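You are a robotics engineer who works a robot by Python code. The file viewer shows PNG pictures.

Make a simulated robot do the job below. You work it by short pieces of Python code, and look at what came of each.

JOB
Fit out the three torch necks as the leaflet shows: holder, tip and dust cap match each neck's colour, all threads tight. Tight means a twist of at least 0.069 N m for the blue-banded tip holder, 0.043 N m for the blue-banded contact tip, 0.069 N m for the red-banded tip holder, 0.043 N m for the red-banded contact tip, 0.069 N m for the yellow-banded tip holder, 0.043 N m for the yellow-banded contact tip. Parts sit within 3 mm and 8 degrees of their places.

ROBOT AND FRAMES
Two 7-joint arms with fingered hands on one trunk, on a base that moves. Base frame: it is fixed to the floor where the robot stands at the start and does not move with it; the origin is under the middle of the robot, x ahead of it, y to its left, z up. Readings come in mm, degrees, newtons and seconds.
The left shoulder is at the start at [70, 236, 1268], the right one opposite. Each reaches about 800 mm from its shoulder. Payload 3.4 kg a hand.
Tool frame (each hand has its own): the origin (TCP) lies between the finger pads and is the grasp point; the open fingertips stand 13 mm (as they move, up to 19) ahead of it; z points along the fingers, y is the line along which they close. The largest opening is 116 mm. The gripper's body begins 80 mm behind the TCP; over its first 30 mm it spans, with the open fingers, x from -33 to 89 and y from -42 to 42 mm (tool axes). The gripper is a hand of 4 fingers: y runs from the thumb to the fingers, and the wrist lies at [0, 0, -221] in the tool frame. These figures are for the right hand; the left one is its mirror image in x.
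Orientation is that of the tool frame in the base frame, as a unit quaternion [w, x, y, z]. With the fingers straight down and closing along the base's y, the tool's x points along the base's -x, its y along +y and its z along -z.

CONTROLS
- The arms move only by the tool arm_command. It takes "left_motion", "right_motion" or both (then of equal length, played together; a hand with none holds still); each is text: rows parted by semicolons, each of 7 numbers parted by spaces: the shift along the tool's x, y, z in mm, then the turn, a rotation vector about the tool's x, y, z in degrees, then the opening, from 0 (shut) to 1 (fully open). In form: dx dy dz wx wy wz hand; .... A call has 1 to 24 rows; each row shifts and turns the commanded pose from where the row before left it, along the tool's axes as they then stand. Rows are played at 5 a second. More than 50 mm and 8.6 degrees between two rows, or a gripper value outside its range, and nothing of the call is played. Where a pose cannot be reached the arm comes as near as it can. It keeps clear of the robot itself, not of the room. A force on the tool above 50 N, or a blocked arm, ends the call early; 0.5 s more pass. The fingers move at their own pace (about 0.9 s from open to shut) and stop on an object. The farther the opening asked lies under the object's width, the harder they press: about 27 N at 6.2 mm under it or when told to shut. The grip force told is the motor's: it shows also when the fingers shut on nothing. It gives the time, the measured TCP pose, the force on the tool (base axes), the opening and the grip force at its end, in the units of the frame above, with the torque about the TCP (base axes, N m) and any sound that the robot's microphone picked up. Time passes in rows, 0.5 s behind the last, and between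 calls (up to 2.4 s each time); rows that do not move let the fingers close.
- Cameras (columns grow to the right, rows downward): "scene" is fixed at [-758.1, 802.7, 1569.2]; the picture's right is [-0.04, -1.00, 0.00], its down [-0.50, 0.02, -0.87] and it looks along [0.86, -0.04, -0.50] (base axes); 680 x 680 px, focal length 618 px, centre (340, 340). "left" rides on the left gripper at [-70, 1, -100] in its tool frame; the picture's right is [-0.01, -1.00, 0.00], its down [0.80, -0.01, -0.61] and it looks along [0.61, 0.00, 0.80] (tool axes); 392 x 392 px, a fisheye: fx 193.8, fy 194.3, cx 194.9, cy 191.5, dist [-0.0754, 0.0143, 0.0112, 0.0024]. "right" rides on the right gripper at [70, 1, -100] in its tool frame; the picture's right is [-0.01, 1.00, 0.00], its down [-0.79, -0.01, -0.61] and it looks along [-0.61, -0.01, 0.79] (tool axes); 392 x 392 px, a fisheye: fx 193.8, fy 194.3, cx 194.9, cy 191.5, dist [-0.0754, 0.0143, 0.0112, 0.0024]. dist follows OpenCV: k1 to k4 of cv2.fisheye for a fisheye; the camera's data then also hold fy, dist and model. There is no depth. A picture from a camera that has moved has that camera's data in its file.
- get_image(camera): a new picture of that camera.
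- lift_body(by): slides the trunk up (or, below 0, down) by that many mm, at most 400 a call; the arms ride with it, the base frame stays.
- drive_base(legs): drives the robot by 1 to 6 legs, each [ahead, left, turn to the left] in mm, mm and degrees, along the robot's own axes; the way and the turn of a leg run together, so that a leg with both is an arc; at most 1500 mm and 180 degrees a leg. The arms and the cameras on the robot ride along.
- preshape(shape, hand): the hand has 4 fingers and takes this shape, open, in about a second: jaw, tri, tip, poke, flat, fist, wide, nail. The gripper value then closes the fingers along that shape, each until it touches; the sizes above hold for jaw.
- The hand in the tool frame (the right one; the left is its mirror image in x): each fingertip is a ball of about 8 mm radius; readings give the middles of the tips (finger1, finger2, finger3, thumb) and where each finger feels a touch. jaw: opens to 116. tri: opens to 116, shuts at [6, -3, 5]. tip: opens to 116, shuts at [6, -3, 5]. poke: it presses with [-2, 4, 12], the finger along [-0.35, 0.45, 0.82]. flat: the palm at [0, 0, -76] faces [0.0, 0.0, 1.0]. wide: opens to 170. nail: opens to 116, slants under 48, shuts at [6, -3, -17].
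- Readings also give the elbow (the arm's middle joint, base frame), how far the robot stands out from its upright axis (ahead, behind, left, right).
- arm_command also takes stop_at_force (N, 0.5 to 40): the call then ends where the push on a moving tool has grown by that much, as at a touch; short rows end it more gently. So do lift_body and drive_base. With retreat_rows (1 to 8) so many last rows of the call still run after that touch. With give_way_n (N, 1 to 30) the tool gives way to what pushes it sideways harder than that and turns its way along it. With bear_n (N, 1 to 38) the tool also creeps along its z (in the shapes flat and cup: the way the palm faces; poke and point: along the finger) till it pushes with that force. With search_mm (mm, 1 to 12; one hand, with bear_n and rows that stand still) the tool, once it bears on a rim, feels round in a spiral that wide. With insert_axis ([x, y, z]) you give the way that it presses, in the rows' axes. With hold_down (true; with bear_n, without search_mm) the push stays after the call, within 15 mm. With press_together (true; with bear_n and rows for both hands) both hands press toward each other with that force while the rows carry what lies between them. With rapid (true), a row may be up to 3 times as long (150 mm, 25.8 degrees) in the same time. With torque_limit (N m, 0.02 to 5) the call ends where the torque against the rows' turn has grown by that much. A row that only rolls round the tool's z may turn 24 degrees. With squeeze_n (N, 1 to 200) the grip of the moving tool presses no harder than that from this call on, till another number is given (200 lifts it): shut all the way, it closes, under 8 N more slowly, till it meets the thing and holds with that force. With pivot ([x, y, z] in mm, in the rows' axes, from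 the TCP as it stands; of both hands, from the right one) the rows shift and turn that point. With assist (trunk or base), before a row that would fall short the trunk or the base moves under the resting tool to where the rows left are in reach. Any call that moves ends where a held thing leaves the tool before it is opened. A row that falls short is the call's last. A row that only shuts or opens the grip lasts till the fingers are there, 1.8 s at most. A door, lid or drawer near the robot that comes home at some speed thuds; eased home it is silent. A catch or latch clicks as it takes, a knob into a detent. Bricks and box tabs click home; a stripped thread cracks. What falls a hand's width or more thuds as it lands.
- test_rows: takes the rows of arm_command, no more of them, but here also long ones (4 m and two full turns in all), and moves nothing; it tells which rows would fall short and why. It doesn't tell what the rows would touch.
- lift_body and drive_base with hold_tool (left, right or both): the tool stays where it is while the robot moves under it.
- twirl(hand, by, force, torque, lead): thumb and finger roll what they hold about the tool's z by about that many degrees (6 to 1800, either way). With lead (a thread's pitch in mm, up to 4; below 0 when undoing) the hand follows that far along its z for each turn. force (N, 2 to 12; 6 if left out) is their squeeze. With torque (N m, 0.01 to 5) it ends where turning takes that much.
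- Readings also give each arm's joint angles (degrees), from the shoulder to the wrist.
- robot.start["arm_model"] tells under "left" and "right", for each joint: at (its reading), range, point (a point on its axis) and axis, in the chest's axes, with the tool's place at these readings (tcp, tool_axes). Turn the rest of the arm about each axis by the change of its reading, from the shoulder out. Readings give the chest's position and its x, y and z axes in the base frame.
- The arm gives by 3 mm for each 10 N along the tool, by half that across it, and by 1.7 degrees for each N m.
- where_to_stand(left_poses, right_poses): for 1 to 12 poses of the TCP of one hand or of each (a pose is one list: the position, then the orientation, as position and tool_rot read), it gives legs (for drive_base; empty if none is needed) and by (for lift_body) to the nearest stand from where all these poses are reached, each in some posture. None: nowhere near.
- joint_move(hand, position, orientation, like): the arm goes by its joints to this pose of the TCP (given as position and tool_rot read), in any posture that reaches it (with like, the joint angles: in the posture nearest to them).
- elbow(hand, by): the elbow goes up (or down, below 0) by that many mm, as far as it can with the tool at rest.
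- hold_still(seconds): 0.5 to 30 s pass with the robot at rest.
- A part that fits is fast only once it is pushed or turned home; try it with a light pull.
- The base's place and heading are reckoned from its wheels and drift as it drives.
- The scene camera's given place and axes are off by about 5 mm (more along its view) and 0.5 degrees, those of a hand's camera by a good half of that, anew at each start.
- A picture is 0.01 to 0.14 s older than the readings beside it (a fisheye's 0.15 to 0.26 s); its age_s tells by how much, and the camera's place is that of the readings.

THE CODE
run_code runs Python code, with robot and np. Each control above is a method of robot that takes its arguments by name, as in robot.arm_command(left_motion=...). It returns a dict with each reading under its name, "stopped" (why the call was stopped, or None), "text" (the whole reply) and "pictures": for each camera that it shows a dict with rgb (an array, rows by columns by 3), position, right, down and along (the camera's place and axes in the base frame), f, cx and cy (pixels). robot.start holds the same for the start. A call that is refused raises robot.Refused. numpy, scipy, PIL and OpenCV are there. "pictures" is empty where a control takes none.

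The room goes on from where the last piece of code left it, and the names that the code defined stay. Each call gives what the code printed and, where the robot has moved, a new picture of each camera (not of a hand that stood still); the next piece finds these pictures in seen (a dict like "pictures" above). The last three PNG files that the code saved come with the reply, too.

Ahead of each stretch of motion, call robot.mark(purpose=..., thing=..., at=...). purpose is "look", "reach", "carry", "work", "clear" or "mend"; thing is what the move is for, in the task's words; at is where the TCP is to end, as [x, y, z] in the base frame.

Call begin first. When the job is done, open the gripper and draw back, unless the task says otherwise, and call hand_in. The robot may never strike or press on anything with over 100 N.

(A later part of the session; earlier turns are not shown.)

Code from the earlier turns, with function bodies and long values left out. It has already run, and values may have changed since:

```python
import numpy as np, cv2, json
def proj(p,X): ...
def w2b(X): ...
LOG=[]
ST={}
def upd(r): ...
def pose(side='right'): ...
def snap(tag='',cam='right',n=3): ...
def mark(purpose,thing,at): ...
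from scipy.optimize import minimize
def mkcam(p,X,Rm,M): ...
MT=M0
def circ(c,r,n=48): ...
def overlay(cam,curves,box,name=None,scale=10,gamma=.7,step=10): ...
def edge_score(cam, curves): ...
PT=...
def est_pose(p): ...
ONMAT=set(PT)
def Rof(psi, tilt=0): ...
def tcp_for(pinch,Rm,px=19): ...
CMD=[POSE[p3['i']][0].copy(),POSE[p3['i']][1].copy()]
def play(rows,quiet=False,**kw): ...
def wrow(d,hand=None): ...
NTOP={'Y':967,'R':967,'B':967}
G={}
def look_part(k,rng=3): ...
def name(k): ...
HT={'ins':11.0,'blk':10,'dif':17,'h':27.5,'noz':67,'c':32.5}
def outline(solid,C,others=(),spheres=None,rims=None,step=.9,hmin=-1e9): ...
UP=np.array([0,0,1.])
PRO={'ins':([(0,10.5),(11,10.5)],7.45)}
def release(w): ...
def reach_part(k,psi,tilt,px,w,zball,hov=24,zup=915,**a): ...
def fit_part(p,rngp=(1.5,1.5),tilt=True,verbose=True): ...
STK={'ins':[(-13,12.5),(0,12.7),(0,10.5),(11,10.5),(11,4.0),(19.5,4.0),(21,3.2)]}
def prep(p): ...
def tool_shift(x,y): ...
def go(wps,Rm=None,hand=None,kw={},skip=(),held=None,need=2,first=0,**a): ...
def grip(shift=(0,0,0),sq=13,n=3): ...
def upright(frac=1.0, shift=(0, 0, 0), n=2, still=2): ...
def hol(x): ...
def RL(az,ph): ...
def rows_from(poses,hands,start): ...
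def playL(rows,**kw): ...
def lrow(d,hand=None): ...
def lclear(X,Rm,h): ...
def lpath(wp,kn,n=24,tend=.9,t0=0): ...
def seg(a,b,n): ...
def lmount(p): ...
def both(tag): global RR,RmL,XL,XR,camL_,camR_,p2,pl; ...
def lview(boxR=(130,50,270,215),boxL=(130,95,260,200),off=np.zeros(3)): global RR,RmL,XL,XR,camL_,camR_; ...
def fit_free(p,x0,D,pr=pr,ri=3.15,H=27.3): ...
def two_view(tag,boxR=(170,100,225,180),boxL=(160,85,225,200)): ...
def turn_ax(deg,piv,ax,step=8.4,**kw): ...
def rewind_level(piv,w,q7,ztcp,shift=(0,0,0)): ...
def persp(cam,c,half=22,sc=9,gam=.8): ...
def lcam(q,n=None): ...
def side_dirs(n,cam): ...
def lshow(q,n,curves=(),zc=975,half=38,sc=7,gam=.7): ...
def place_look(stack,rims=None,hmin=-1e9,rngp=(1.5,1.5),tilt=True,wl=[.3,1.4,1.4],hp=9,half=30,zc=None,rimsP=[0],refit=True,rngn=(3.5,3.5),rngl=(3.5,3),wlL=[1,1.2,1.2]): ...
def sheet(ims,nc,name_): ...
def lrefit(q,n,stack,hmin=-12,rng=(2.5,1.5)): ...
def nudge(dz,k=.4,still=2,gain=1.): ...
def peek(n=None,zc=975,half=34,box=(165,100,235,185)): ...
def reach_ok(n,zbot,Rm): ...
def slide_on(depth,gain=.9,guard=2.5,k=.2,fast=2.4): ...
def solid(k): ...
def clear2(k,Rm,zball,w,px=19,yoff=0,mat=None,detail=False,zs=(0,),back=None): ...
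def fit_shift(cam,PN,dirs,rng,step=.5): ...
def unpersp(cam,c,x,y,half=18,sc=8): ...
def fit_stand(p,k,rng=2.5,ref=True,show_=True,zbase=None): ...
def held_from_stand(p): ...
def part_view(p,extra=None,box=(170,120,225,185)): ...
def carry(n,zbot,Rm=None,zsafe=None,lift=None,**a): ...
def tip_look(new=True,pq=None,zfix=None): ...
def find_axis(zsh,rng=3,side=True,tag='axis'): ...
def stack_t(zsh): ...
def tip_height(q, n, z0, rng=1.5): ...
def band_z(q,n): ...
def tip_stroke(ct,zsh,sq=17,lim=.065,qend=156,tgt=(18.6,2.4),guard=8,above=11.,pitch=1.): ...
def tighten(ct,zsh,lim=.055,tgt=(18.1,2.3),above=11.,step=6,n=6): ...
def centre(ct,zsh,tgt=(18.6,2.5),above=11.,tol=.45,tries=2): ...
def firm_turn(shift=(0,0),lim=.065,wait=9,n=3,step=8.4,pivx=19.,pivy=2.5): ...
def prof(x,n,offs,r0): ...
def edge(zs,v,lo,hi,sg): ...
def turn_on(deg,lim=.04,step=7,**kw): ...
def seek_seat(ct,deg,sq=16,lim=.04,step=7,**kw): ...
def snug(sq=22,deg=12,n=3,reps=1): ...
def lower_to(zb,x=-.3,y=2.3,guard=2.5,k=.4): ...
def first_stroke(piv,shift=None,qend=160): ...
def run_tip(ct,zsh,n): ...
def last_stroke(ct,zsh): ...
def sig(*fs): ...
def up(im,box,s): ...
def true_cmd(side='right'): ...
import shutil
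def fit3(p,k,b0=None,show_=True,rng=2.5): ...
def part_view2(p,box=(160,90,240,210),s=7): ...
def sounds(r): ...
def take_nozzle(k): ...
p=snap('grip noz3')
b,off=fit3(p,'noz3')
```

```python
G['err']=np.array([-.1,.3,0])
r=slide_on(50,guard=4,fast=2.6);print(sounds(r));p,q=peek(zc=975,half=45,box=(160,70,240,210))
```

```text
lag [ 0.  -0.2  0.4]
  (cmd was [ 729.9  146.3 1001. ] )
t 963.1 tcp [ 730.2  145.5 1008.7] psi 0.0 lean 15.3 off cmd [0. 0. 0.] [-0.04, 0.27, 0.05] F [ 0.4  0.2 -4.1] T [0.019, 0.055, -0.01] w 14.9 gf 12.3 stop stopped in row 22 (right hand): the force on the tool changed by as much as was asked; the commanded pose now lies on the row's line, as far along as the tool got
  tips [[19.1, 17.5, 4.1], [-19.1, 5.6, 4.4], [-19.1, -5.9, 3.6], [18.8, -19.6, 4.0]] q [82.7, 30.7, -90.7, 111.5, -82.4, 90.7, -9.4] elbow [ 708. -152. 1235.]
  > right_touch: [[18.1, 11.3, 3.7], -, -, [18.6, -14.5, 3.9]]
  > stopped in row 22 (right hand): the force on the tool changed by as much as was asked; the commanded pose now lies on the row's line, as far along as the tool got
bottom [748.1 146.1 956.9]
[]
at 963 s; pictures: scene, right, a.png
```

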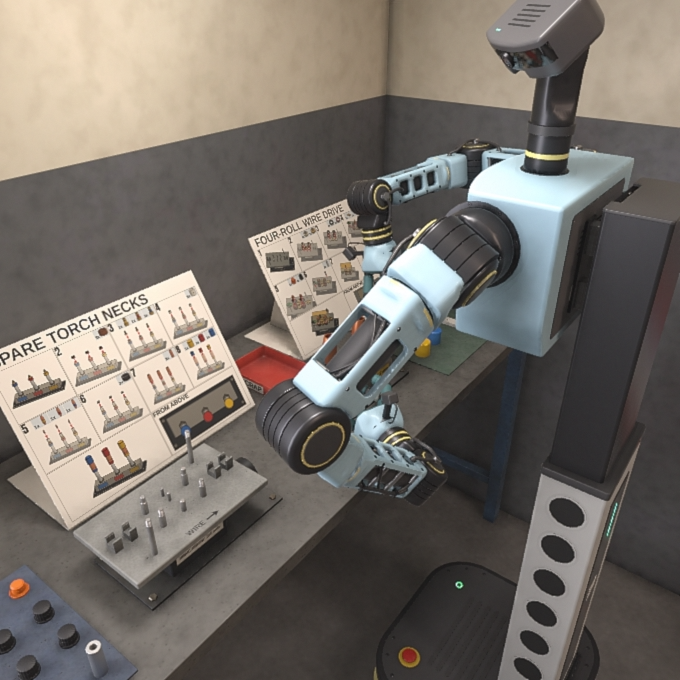

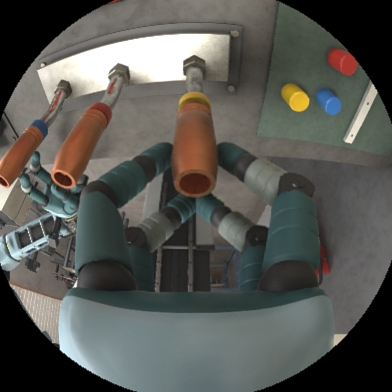

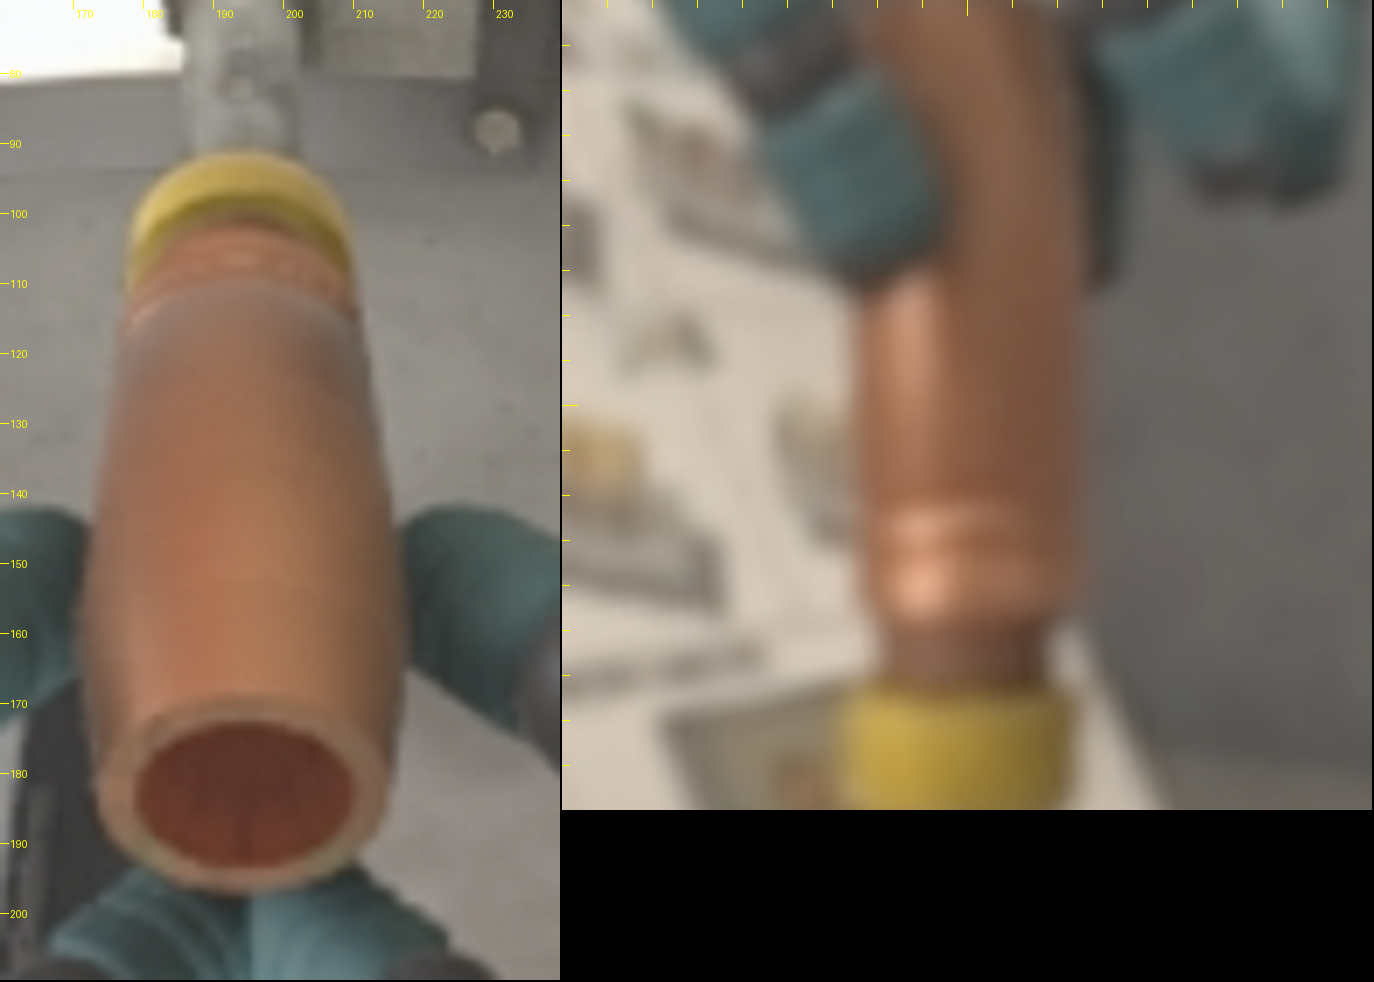

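```python
CMD[0]=true_cmd();mark('work',name('noz3'),CMD[0]-[0,0,9])
r=play([wrow([0,0,-1.35])]*13+[wrow([0,0,0])],squeeze_n=25,stop_at_force=23)
print(sounds(r));Fz=w2b(ST['right_force'])[2]
p,q=peek(zc=975,half=45,box=(160,70,240,210));shutil.copy('a.png','b.png')
if sounds(r) and not r['stopped']:
    d=(Fz+3.5)/1.95
    r=play([wrow([0,0,d/4])]*4+[wrow([0,0,0])]*2,squeeze_n=18);print(sounds(r))
    p,q=peek(zc=975,half=45,box=(160,70,240,210))
```

```text
t 966.1 tcp [730.5 145.8 995.4] psi 359.9 lean 14.9 off cmd [ 0.8 -0.3  4.8] [0.0, -0.14, -0.11] F [-0.5 -1.1 11.7] T [-0.07, -0.213, -0.03] w 15.3 gf 25.2 stop None
  tips [[19.1, 17.5, 4.1], [-19.0, 4.0, 2.6], [-19.3, -5.6, 3.2], [17.7, -17.0, 3.8]] q [81.6, 30.4, -91.8, 111.2, -84.4, 89.4, -9.5] elbow [ 708. -150. 1230.]
  > right_touch: [[17.8, 13.2, 3.9], -, -, [18.5, -13.2, 3.1]]
  > heard: snap
['heard: snap']
t 967.4 tcp [729.7 145.3 997.5] psi 359.9 lean 15.3 off cmd [ 0.  -0.7 -0.9] [-0.06, 0.27, -0.1] F [-0.5 -1.7 -3.3] T [-0.06, 0.041, 0.0] w 15.2 gf 17.6 stop None
  tips [[19.1, 17.5, 4.1], [-18.5, 3.9, 4.3], [-19.3, -6.2, 3.8], [19.2, -18.0, 4.0]] q [81.7, 30.4, -91.5, 111.3, -83.7, 89.8, -9.4] elbow [ 708. -150. 1230.]
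  > right_mean force: [1.73, -1.18, -3.33]
  > right_touch: [[18.7, 13.5, 4.1], -, -, [19.4, -12.9, 4.0]]
[]
at 967 s; pictures: scene, right, b.png, a.png
```

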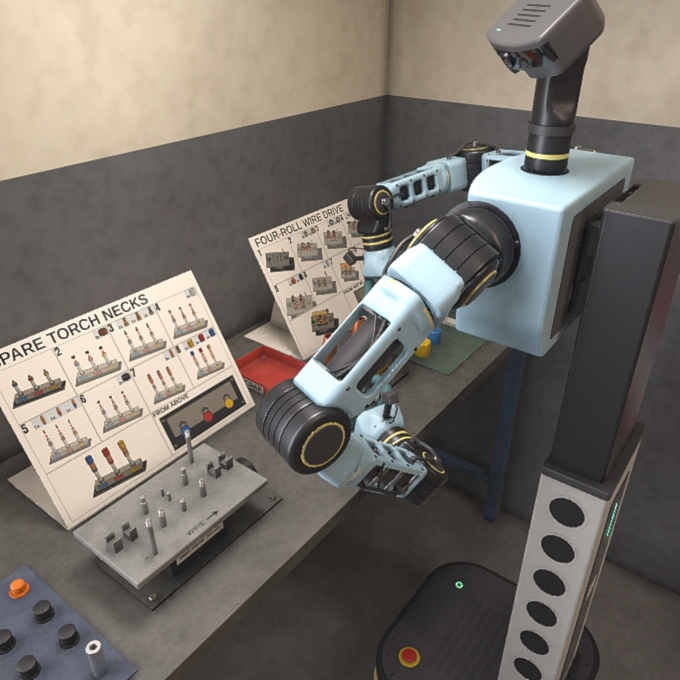

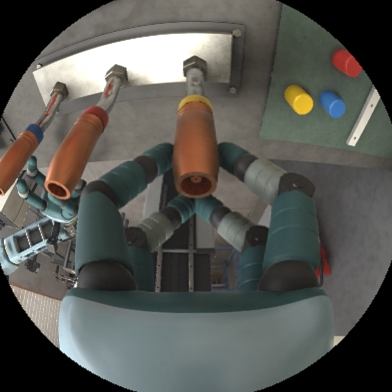

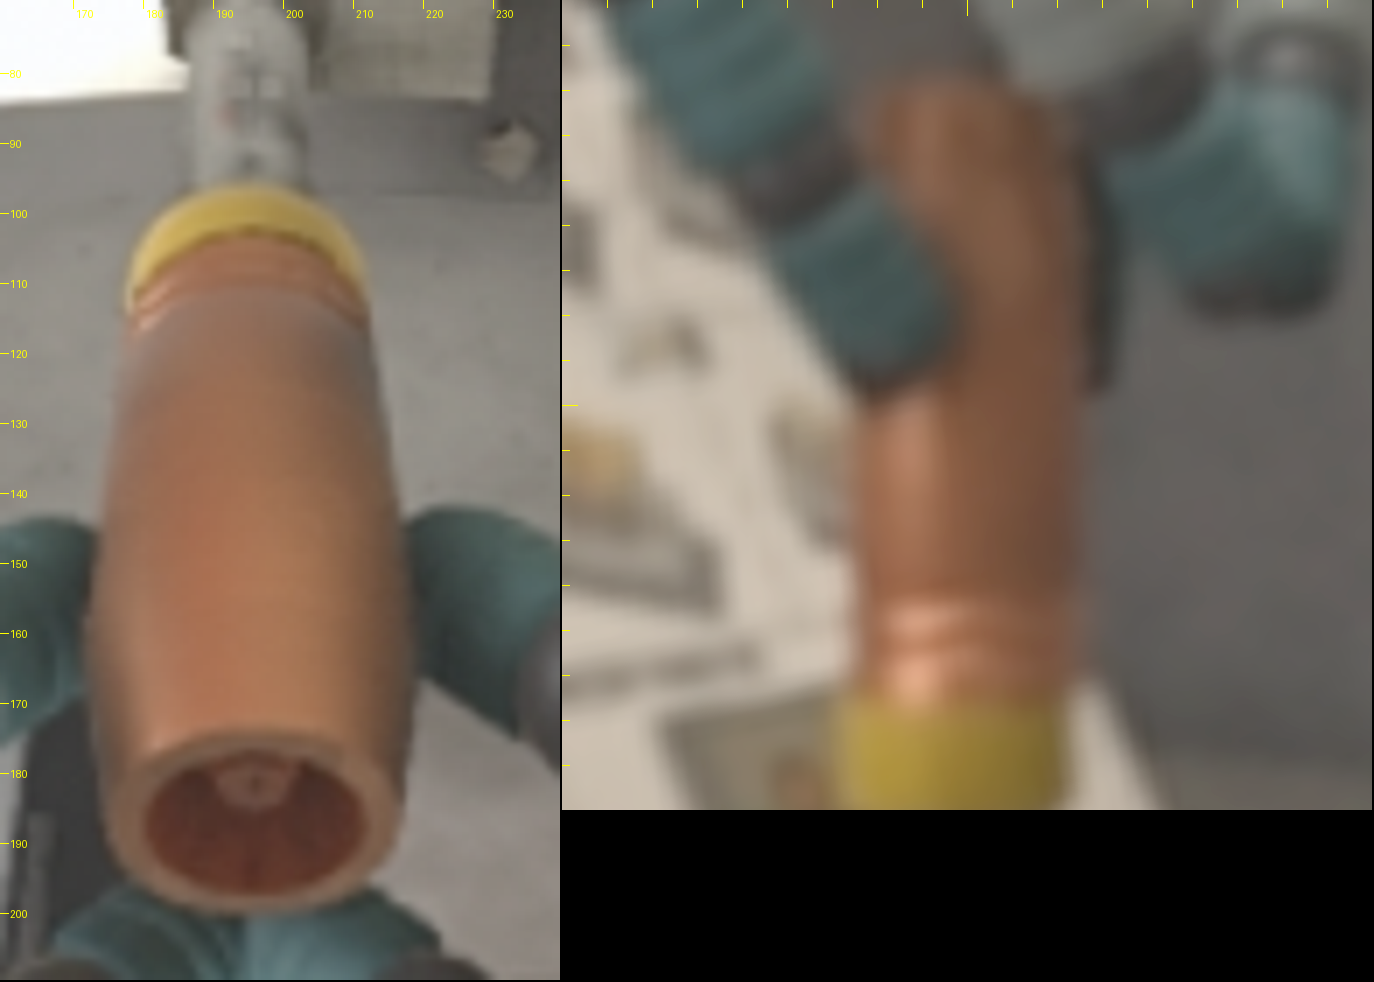

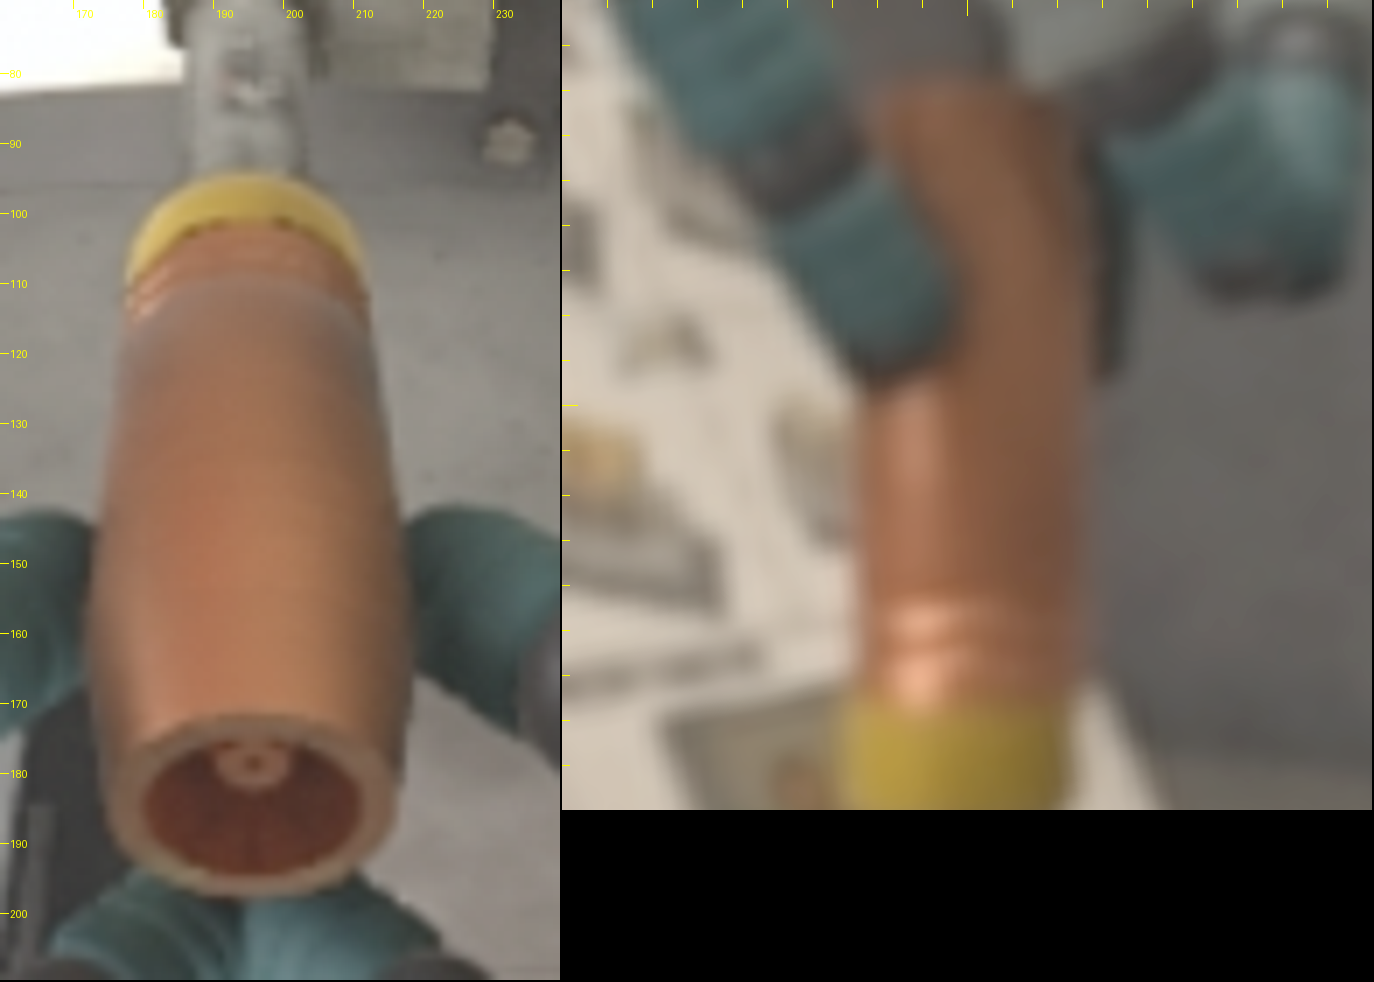

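```python
release(46);NTOP['Y']=1012.5;CMD[0]=true_cmd();print(ONMAT)
ps2=range(290,431,10)
for k,mat in (('cB',{'cB','cR','cY'}),('cR',{'cR','cY'}),('cR',{'cB','cR','cY'}),('cY',{'cB','cR','cY'})):
    print(k,'    ',' '.join('%3d'%p_ for p_ in ps2))
    for t in (15,):
        print('t%2d    '%t,' '.join('%3.0f'%min(v for j,v in clear2(k,Rof(ps_,t),846,46,mat=mat,detail=True,zs=(0,15,30,60)).items() if j!='mat') for ps_ in ps2))
```

```text
{'cR', 'cB', 'cY'}
cB      290 300 310 320 330 340 350 360 370 380 390 400 410 420 430
t15       1  -2  -7  -8  -4   2   9   6   4   5   7  11  17  17  14
cR      290 300 310 320 330 340 350 360 370 380 390 400 410 420 430
t15      32  36  41  43  41  37  33  31  32  34  38  44  41  40  40
cR      290 300 310 320 330 340 350 360 370 380 390 400 410 420 430
t15      12   6   2   1   3   8  11  12  11   8   3   1   3   7  14
cY      290 300 310 320 330 340 350 360 370 380 390 400 410 420 430
t15      35  30  24  18  13   8   5   4   5   9   4  -3  -7  -8  -3
at 969 s; pictures: scene, right
```

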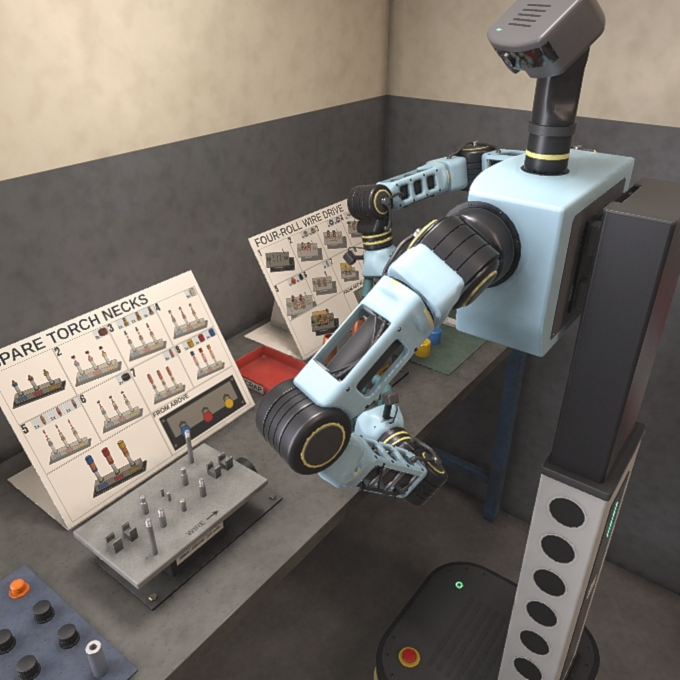

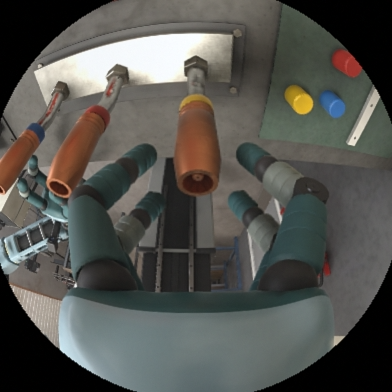

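```python
p=reach_part('cB',412,15,19,46,846,hov=30,zup=940,first=3)
print(true_cmd(),CMD[0]);shutil.copy('a.png','b.png');fit_stand(p,'cB',ref=False,rng=3);b3,off3=fit3(p,'cB')
```

```text
rows 11 clear 1.8 ('Y', 3)
Traceback (most recent call last):
  File "code289", line 1, in <module>
    p=reach_part('cB',412,15,19,46,846,hov=30,zup=940,first=3)
  File "code46", line 32, in reach_part
    go(wps+[top,Xg+[0,0,hov]],Rg,hand=w/116,skip=(k,),**a)
    ~~^^^^^^^^^^^^^^^^^^^^^^^^^^^^^^^^^^^^^^^^^^^^^^^^^^^^
  File "code89", line 9, in go
    if c[0]<need: raise RuntimeError('clearance')
                  ^^^^^^^^^^^^^^^^^^^^^^^^^^^^^^^
RuntimeError: clearance
at 969 s; pictures: scene
```

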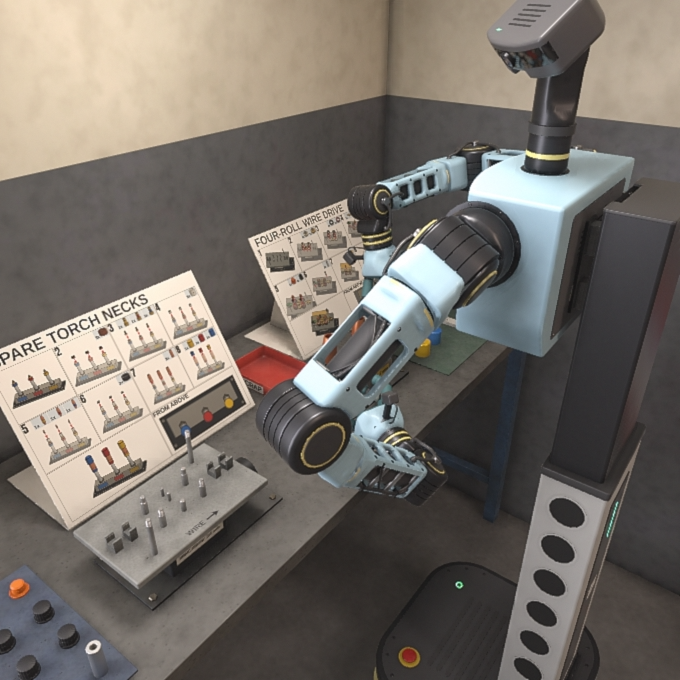

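```python
def reach_cap(k,psi,tilt=15,w=46,zball=846,hov=30,zup=935,px=19):
    Rg=Rof(psi,tilt);G.clear();G.update(k=k,px=px,w=w,zball=zball,Rg=Rg,psi=psi,tilt=tilt)
    Xg=tcp_for([*PT[k][:2],zball],Rg,px);mark('reach',name(k),Xg)
    top=Xg+[0,0,zup-zball];s_=np.array([CMD[0][0],CMD[0][1],max(max(NTOP.values())+44,CMD[0][2]+30)])
    m=s_+(top-s_)*(80-s_[1])/(top[1]-s_[1]);m[2]=s_[2]
    go([s_,m,top,Xg+[0,0,hov]],Rg,hand=w/116,skip=(k,),turn=(.15,.9),v0=8,hwin=(.15,.6),first=3,rad=25,need=8)
    p=look_part(k);shutil.copy('a.png','b.png');fit_stand(p,k,ref=False,rng=3);return p
p=reach_cap('cB',412)
print(true_cmd(),CMD[0]);b3,off3=fit3(p,'cB')
```

```text
rows 11 clear 23.3 ('Y', 3)
t 971.8 tcp [725.9 -82.1 885.8] psi 52.1 lean 15.1 off cmd [ 1.5 -3.5  0.1] [-0.01, 0.16, 0.09] F [0.2 1.1 0. ] T [-0.009, -0.02, 0.03] w 46.8 gf 0.1 stop None
  tips [[18.4, 30.7, 4.4], [-18.5, 31.8, 5.1], [-18.8, -31.4, 3.7], [19.5, -30.5, 3.8]] q [71.1, 63.6, -102.0, 119.2, -110.4, 84.4, -82.4] elbow [ 597. -264. 1215.]
  > right_mean force: [0.0, -0.25, -0.41]
cB seen [735.6 -64.2 856.9] vs map [0.7 1. ] radii [16.5] score 4.5 pinch [735.1 -67.6 876.2]
cB at [734.8 -64.7 824.4] vs map [-0.1  0.5] 5.2 | from pinch: x 1.88 y -2.06 pinch z 876.9
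[724.4 -79.6 886.2] [724.4 -78.6 885.7]
cB at [736.1 -63.4 827.7] 5.40 | from pinch: x 3.71 y -1.83 pinch above base 49.2
at 972 s; pictures: scene, right, b.png, a.png
```

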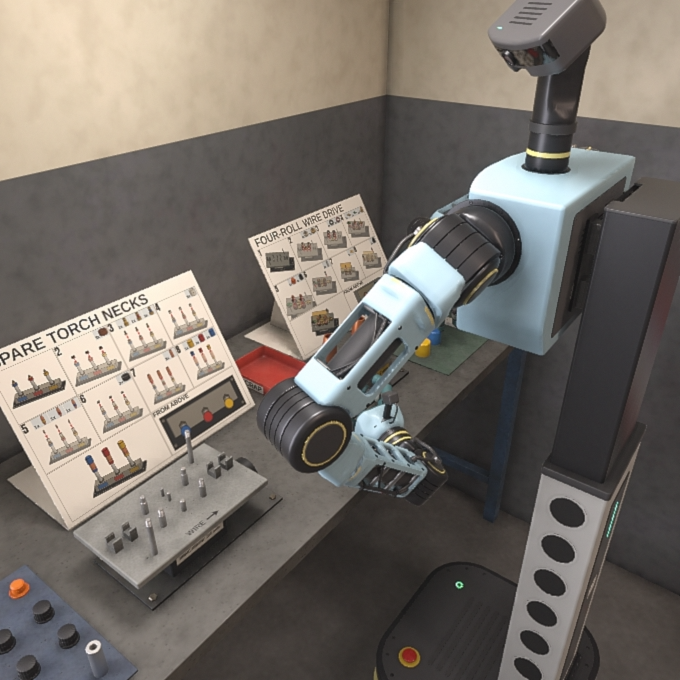

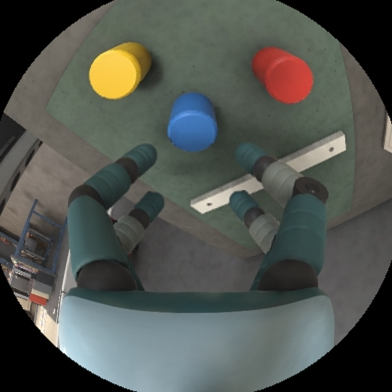

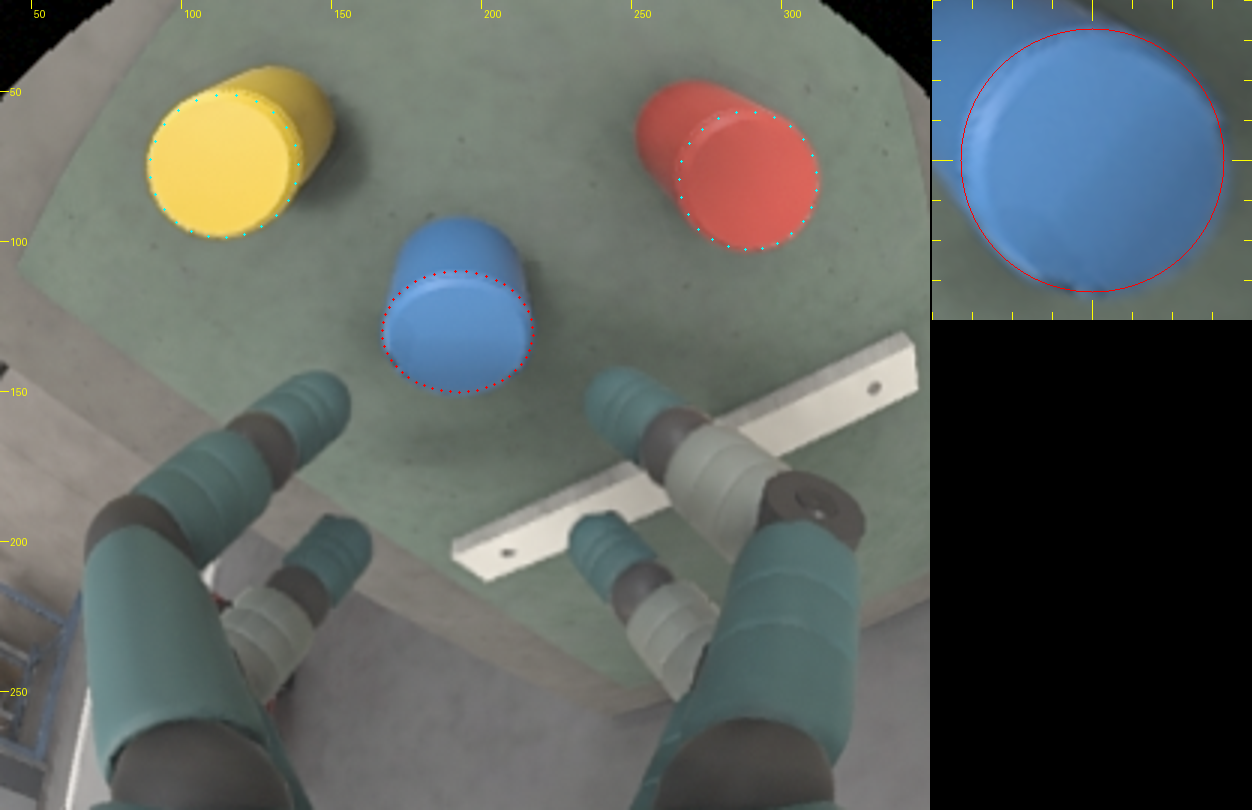

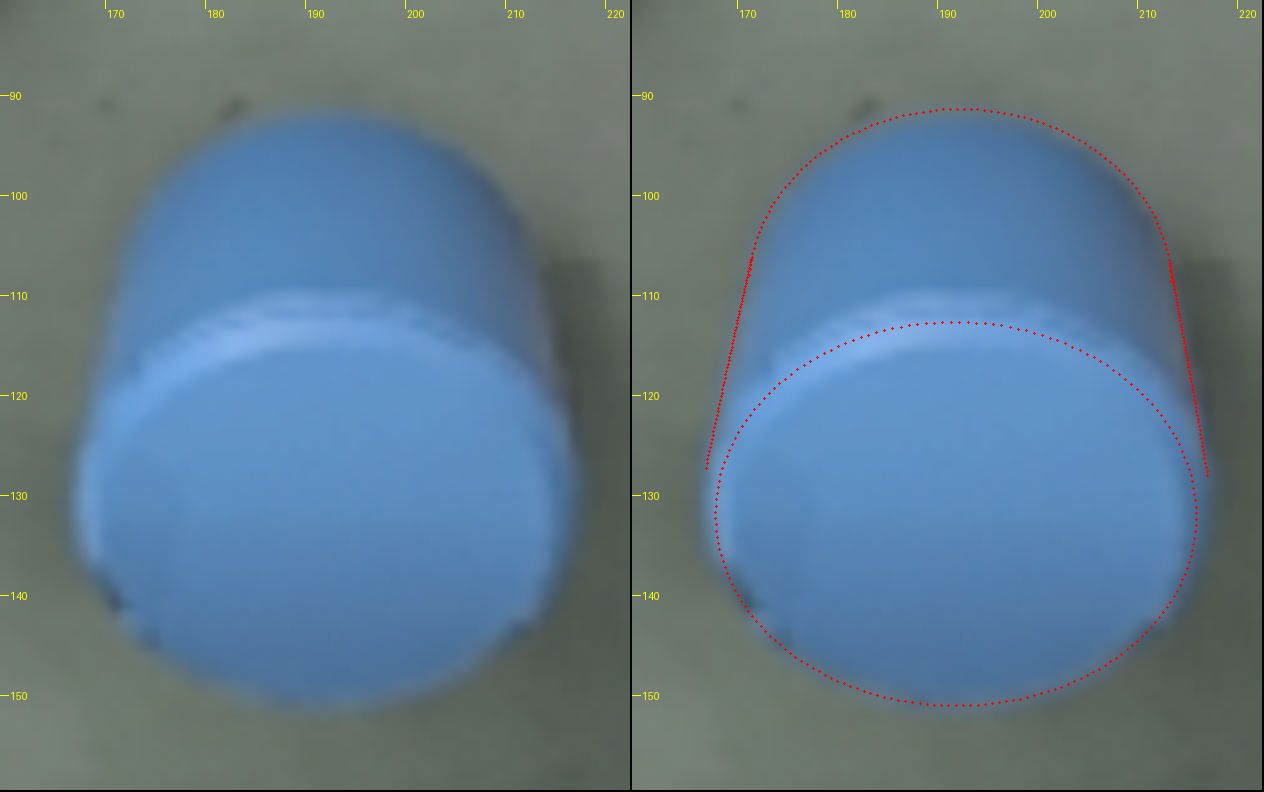

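```python
views=[(p,'cB'),(p,'cY'),(p,'cR')]+[([x for x in LOG if x['tag']==t][-1],k_) for t,k_ in(('hover noz2','cY'),('at noz2','cY'),('hover noz3','cR'),('at noz3','cR'))]
cams=[]
for q_,k_ in views:
    prep(q_);c_=mkcam(q_,*est_pose(q_),MT);c_['wl']=[.5,1.3,1.3];cams.append(c_)
def prof(x): rb,rl,H,hl,ch=x;return [(0,rb),(H-hl,rb),(H-hl,rl),(H-ch,rl),(H,rl-ch)]
def sil(c_,b,pr):
    # outer silhouette of the solid: hull of its rims
    P=np.vstack([circ(b+UP*h,r_,120) for h,r_ in pr]);N=np.vstack([circ(np.zeros(3),1,120) for _ in pr]);return P,N
def score(x,offs):
    s=0
    for c_,(q_,k_),o in zip(cams,views,offs):
        b=np.array([*(np.array(PT[k_][:2])+o),824.2]);P,N=outline((b,UP,prof(x),0),c_['position'],rims=[0,3,4],step=1.2)
        e=(c_['position']-b)*[1,1,0];e/=np.linalg.norm(e);keep=~((P[:,2]>824.2+x[2]-x[4]-.01)&(N@e>.2))
        s+=edge_score(c_,[(P[keep],N[keep])])
    return s/len(cams)
x=np.array([16.3,16.9,33,4,1.]);offs=np.zeros((len(views),2))
for it in range(3):
    for i,(c_,(q_,k_)) in enumerate(zip(cams,views)):
        b=np.array([*PT[k_][:2],824.2]);P,N=outline((b,UP,prof(x),0),c_['position'],rims=[0,3,4],step=1.2)
        e=(c_['position']-b)*[1,1,0];e/=np.linalg.norm(e);keep=~((P[:,2]>824.2+x[2]-x[4]-.01)&(N@e>.2))
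        offs[i]=fit_shift(c_,(P[keep],N[keep]),[np.array([1.,0,0]),np.array([0,1.,0])],(2.5,2.5))[0][:2]
    r_=minimize(lambda a:-score([a[0],a[1],a[2],4,1.],offs),x[:3],method='Nelder-Mead',options=dict(xatol=.02,fatol=1e-3,initial_simplex=np.vstack([x[:3],x[:3]+np.eye(3)*.4])));x[:3]=r_.x;print(x.round(2).tolist(),-r_.fun)
print(offs)
ims=[]
for i in (0,1,3,6):
    c_=cams[i];b=np.array([*(np.array(PT[views[i][1]][:2])+offs[i]),824.2]);P=outline((b,UP,prof(x),0),c_['position'],rims=[0,3,4],step=1.5)[0]
    a=proj(c_,P);c=((a.min(0)+a.max(0))/2).astype(int);ims.append(overlay(c_,[P],(c[0]-40,c[1]-40,c[0]+40,c[1]+40),None,6,.8))
sheet(ims,2,'a.png')
```

```text
[16.55, 16.7, 33.31, 4.0, 1.0] 6.808911645337328
[16.6, 16.76, 33.13, 4.0, 1.0] 6.816528790798107
[16.6, 16.75, 33.03, 4.0, 1.0] 6.821586693485785
[[-0.1  0.2]
 [-0.1  0.6]
 [ 0.3 -0.3]
 [ 0.5  1.8]
 [ 1.3  0.1]
 [ 0.4  0.3]
 [ 1.3  0.5]]
at 972 s; pictures: a.png
```

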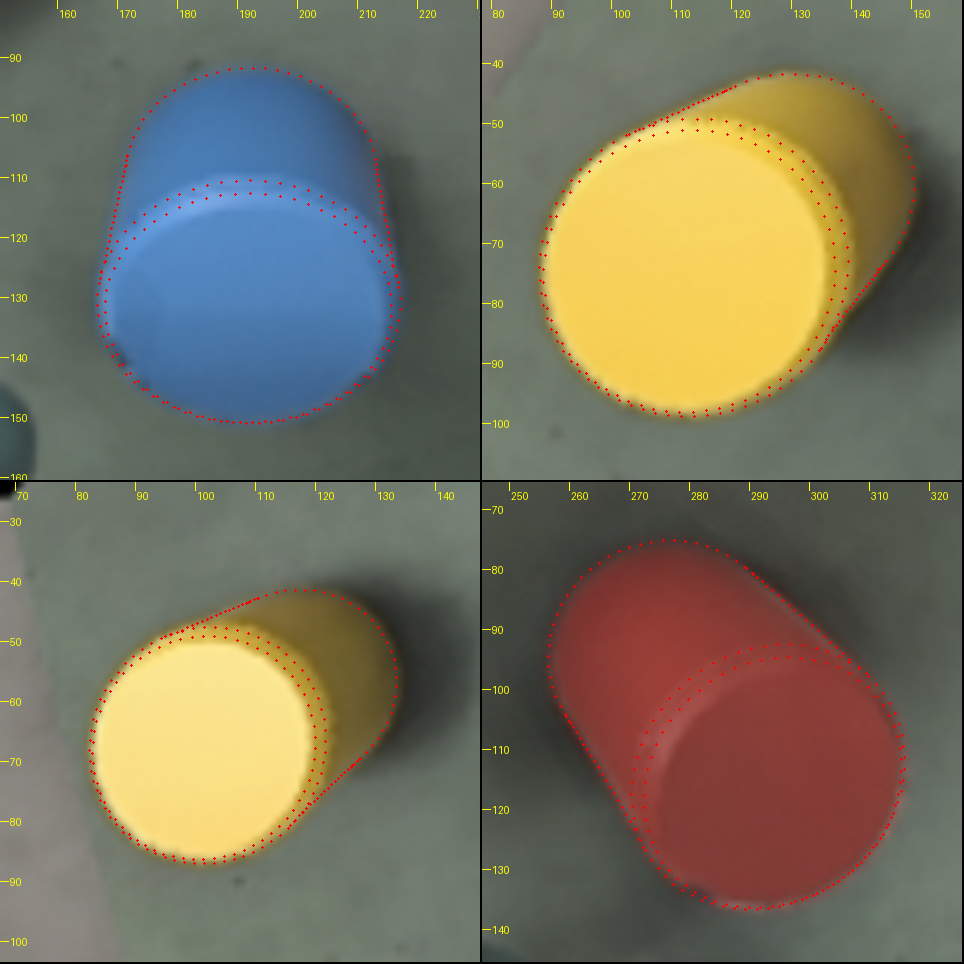

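```python
PRO['c']=([(0,16.6),(32,16.75),(33,15.75)],0);HT['c']=33
for k_ in('cB','cR','cY'): PT[k_][2]=857.2
def take_cap(k,p,xt=.1):
    fit_stand(p,k,ref=False,rng=3,show_=False);CMD[0]=true_cmd()
    lower_to(846.5,x=xt,y=1.)
    if ST['stopped']: return
    p=snap('at '+k);b=fit_stand(p,k,ref=False,rng=3);s=G['off']-[xt,1.]
    if np.abs(s).max()>2.2: print('off');return
    s=np.where(np.abs(s)>.45,s*.8,0)
    p=grip(tool_shift(*s),sq=10,n=5)
    for i in range(3):
        t=ST.get('right_touch')
        if ST['right_gripper_force']>9 and t and t[0] and t[3]: break
        upd(robot.hold_still(seconds=.5));print(ST['right_gripper_force'],ST['right_fingertips'],ST.get('right_touch'));p=snap('grip '+k)
    fit_stand(p,k,ref=False,rng=3,show_=False);held_from_stand(p);fit_part(p,tilt=False);sheet(part_view2(p,(155,100,240,190),8),2,'a.png')
take_cap('cB',p)
```

```text
cB at [734.9 -64.8 824.2] vs map [-0.   0.3] 5.4 | from pinch: x 1.83 y -1.93 pinch z 876.9
move [ -1.1   2.6 -29.8] lag [ 0.3 -1.5 -0.3]
t 973.8 tcp [724.  -76.5 857.4] psi 52.1 lean 15.0 off cmd [0.6 1.4 1.1] [-0.01, 0.04, 0.1] F [-0.2  0.4 -0.2] T [-0.001, -0.014, 0.0] w 46.8 gf 0.1 stop None
  tips [[18.4, 30.7, 4.4], [-18.5, 31.8, 5.1], [-18.8, -31.4, 3.7], [19.5, -30.5, 3.8]] q [68.0, 60.6, -103.3, 115.6, -113.0, 81.3, -81.3] elbow [ 603. -259. 1204.]
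  > right_mean force: [0.05, 0.28, -0.23]
cB at [735.3 -65.4 824.2] vs map [ 0.4 -0.2] 5.1 | from pinch: x -2.00 y 2.57 pinch z 848.5
t 977.0 tcp [724.8 -79.5 857.4] psi 52.1 lean 15.0 off cmd [1.4 0.5 1.1] [-0.01, 0.04, 0.1] F [ 0.3  0.9 -1. ] T [-0.008, -0.006, -0.01] w 23.0 gf 10.0 stop None
  tips [[18.2, 21.4, 3.9], [-18.7, 0.0, 1.0], [-18.1, -11.2, 1.8], [19.0, -22.6, 3.9]] q [68.0, 61.1, -103.3, 115.7, -113.1, 81.2, -81.8] elbow [ 605. -262. 1204.]
  > right_mean force: [-0.15, -0.04, -0.05]
  > right_touch: [[18.4, 15.8, 4.3], -, -, [19.7, -15.6, 4.0]]
cB at [734.4 -65.1 824.2] vs map [-0.5  0.1] 4.8 | from pinch: x 0.17 y 0.20 pinch z 848.5
in hand: top [17.31, 0.3, -4.15] bot [25.92, 0.34, 27.7] tilt in tool [15.   0.1] tilt in world [-0. -0.] 3.8
at 977 s; pictures: scene, right, a.png
```

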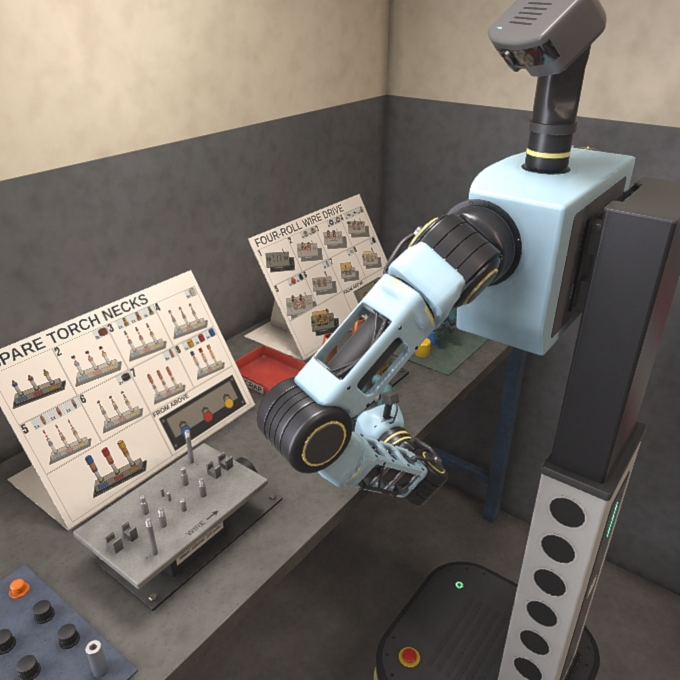

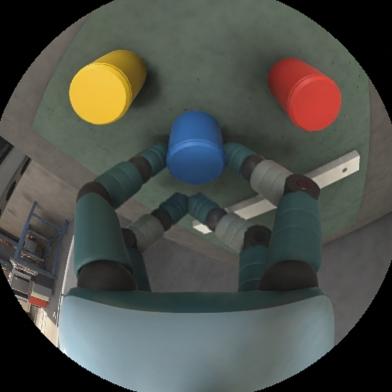

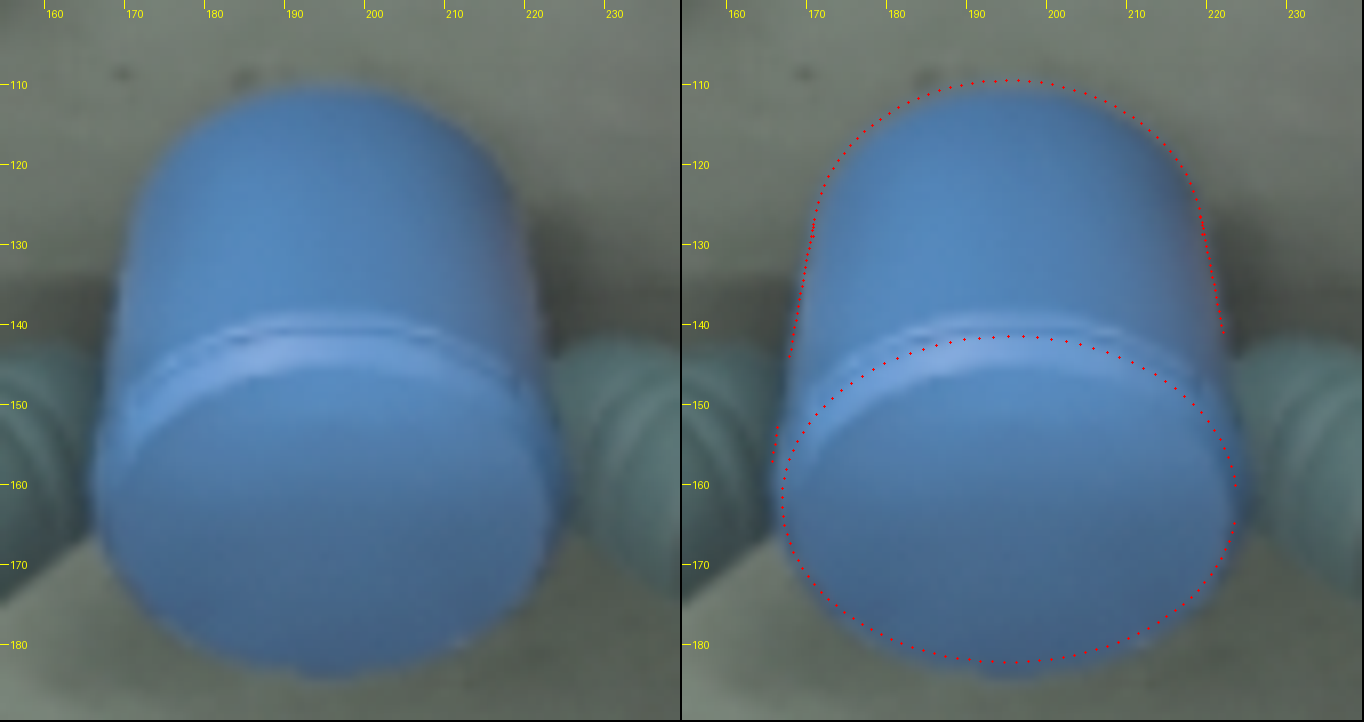

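```python
STK['noz']=[(-12,12.8),(0,13.0),(0,13.2),(48,13.2),(58,12),(67,10.4)]
CMD[0]=true_cmd();print(reach_ok('B',1019,Rof(360,15)))
carry('B',1019,Rm=Rof(360,15),lift=900,zsafe=1036)
place_look(STK['noz'],rims=[0,2,5],tilt=False,rngp=(1.5,1.5),zc=1015,half=32,hp=30,rngl=(1.5,2),refit=False);print(true_cmd(),CMD[0])
```

```text
every row is in reach
rows 16 clear 1.4 ('B', 15)
t 981.6 tcp [ 731.   328.1 1051. ] psi 0.0 lean 14.8 off cmd [-0.5  1.5 -1.5] [-0.13, -0.2, 0.01] F [-1.   0.9  0. ] T [-0.03, -0.011, 0.02] w 22.9 gf 9.9 stop None
  tips [[18.2, 21.4, 3.9], [-18.7, 0.0, 1.0], [-18.1, -11.2, 1.8], [19.0, -22.6, 3.9]] q [88.0, -7.1, -88.3, 78.1, -77.7, 92.9, -4.8] elbow [ 731.   29. 1257.]
  > right_mean force: [-0.06, 0.14, -0.2]
  > right_touch: [[18.9, 15.9, 4.2], -, -, [19.1, -15.7, 4.0]]
left refit 0.38 -0.83 -0.02
right: neck vs map [-0.4  0.1] 4.7 err x -0.27 (corr -0.35) y 1.69 | left: err -1.35 (right says -1.66) dz 0.21 score 4.6 | bottom z 1017.9 | joint err [-0.1 -1.6] tool -0.1 1.6
[ 731.2  326.8 1051.3] [ 731.4  326.5 1052.5]
at 982 s; pictures: scene, right, a.png
```

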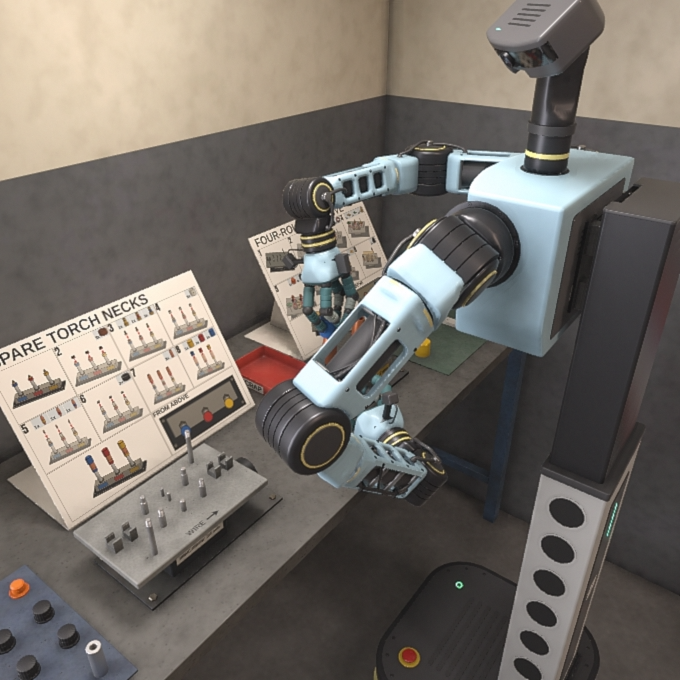

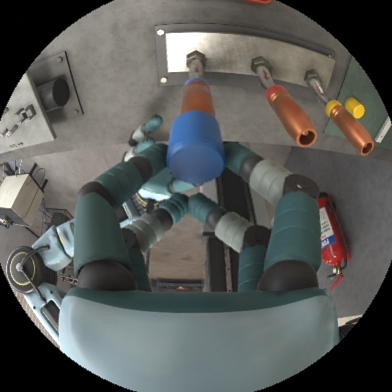

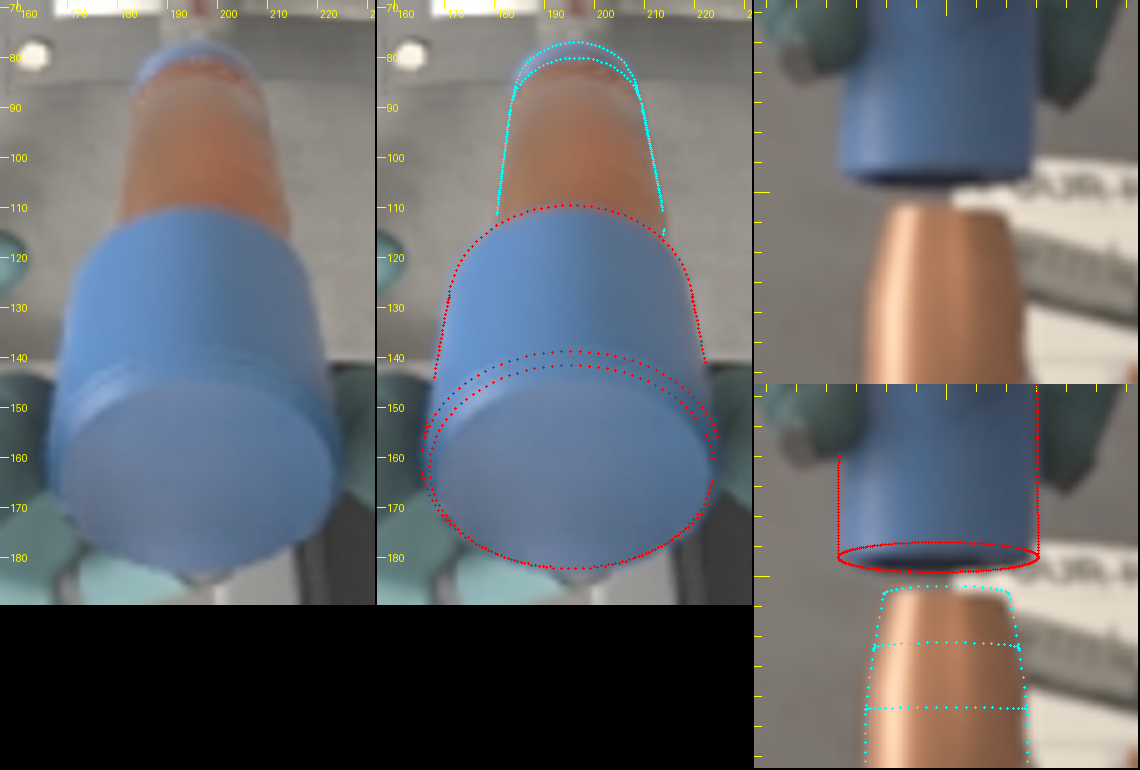

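```python
G['err']=np.array([0,-1.5,0])
r=slide_on(38,guard=4,fast=2.4);print(sounds(r));p,q=peek(zc=1000,half=40,box=(155,75,240,190))
```

```text
lag [-0.3  1.9 -1.3]
t 986.0 tcp [ 731.4  325.6 1012.8] psi 0.0 lean 14.8 off cmd [ 0.2 -1.4 -0.6] [-0.13, -0.2, 0.01] F [ 0.7 -0.3  2.7] T [0.018, -0.037, -0.02] w 22.4 gf 9.8 stop None
  tips [[19.0, 22.4, 3.9], [-18.7, 0.0, 1.0], [-18.1, -11.2, 1.8], [19.0, -22.6, 3.9]] q [84.6, -7.0, -91.6, 77.7, -80.4, 89.5, -5.9] elbow [ 728.   28. 1242.]
  > right_touch: [[18.0, 16.1, 4.2], -, -, [19.0, -16.7, 3.5]]
bottom [749.4 325.2 979.4]
[]
at 986 s; pictures: scene, right, a.png
```

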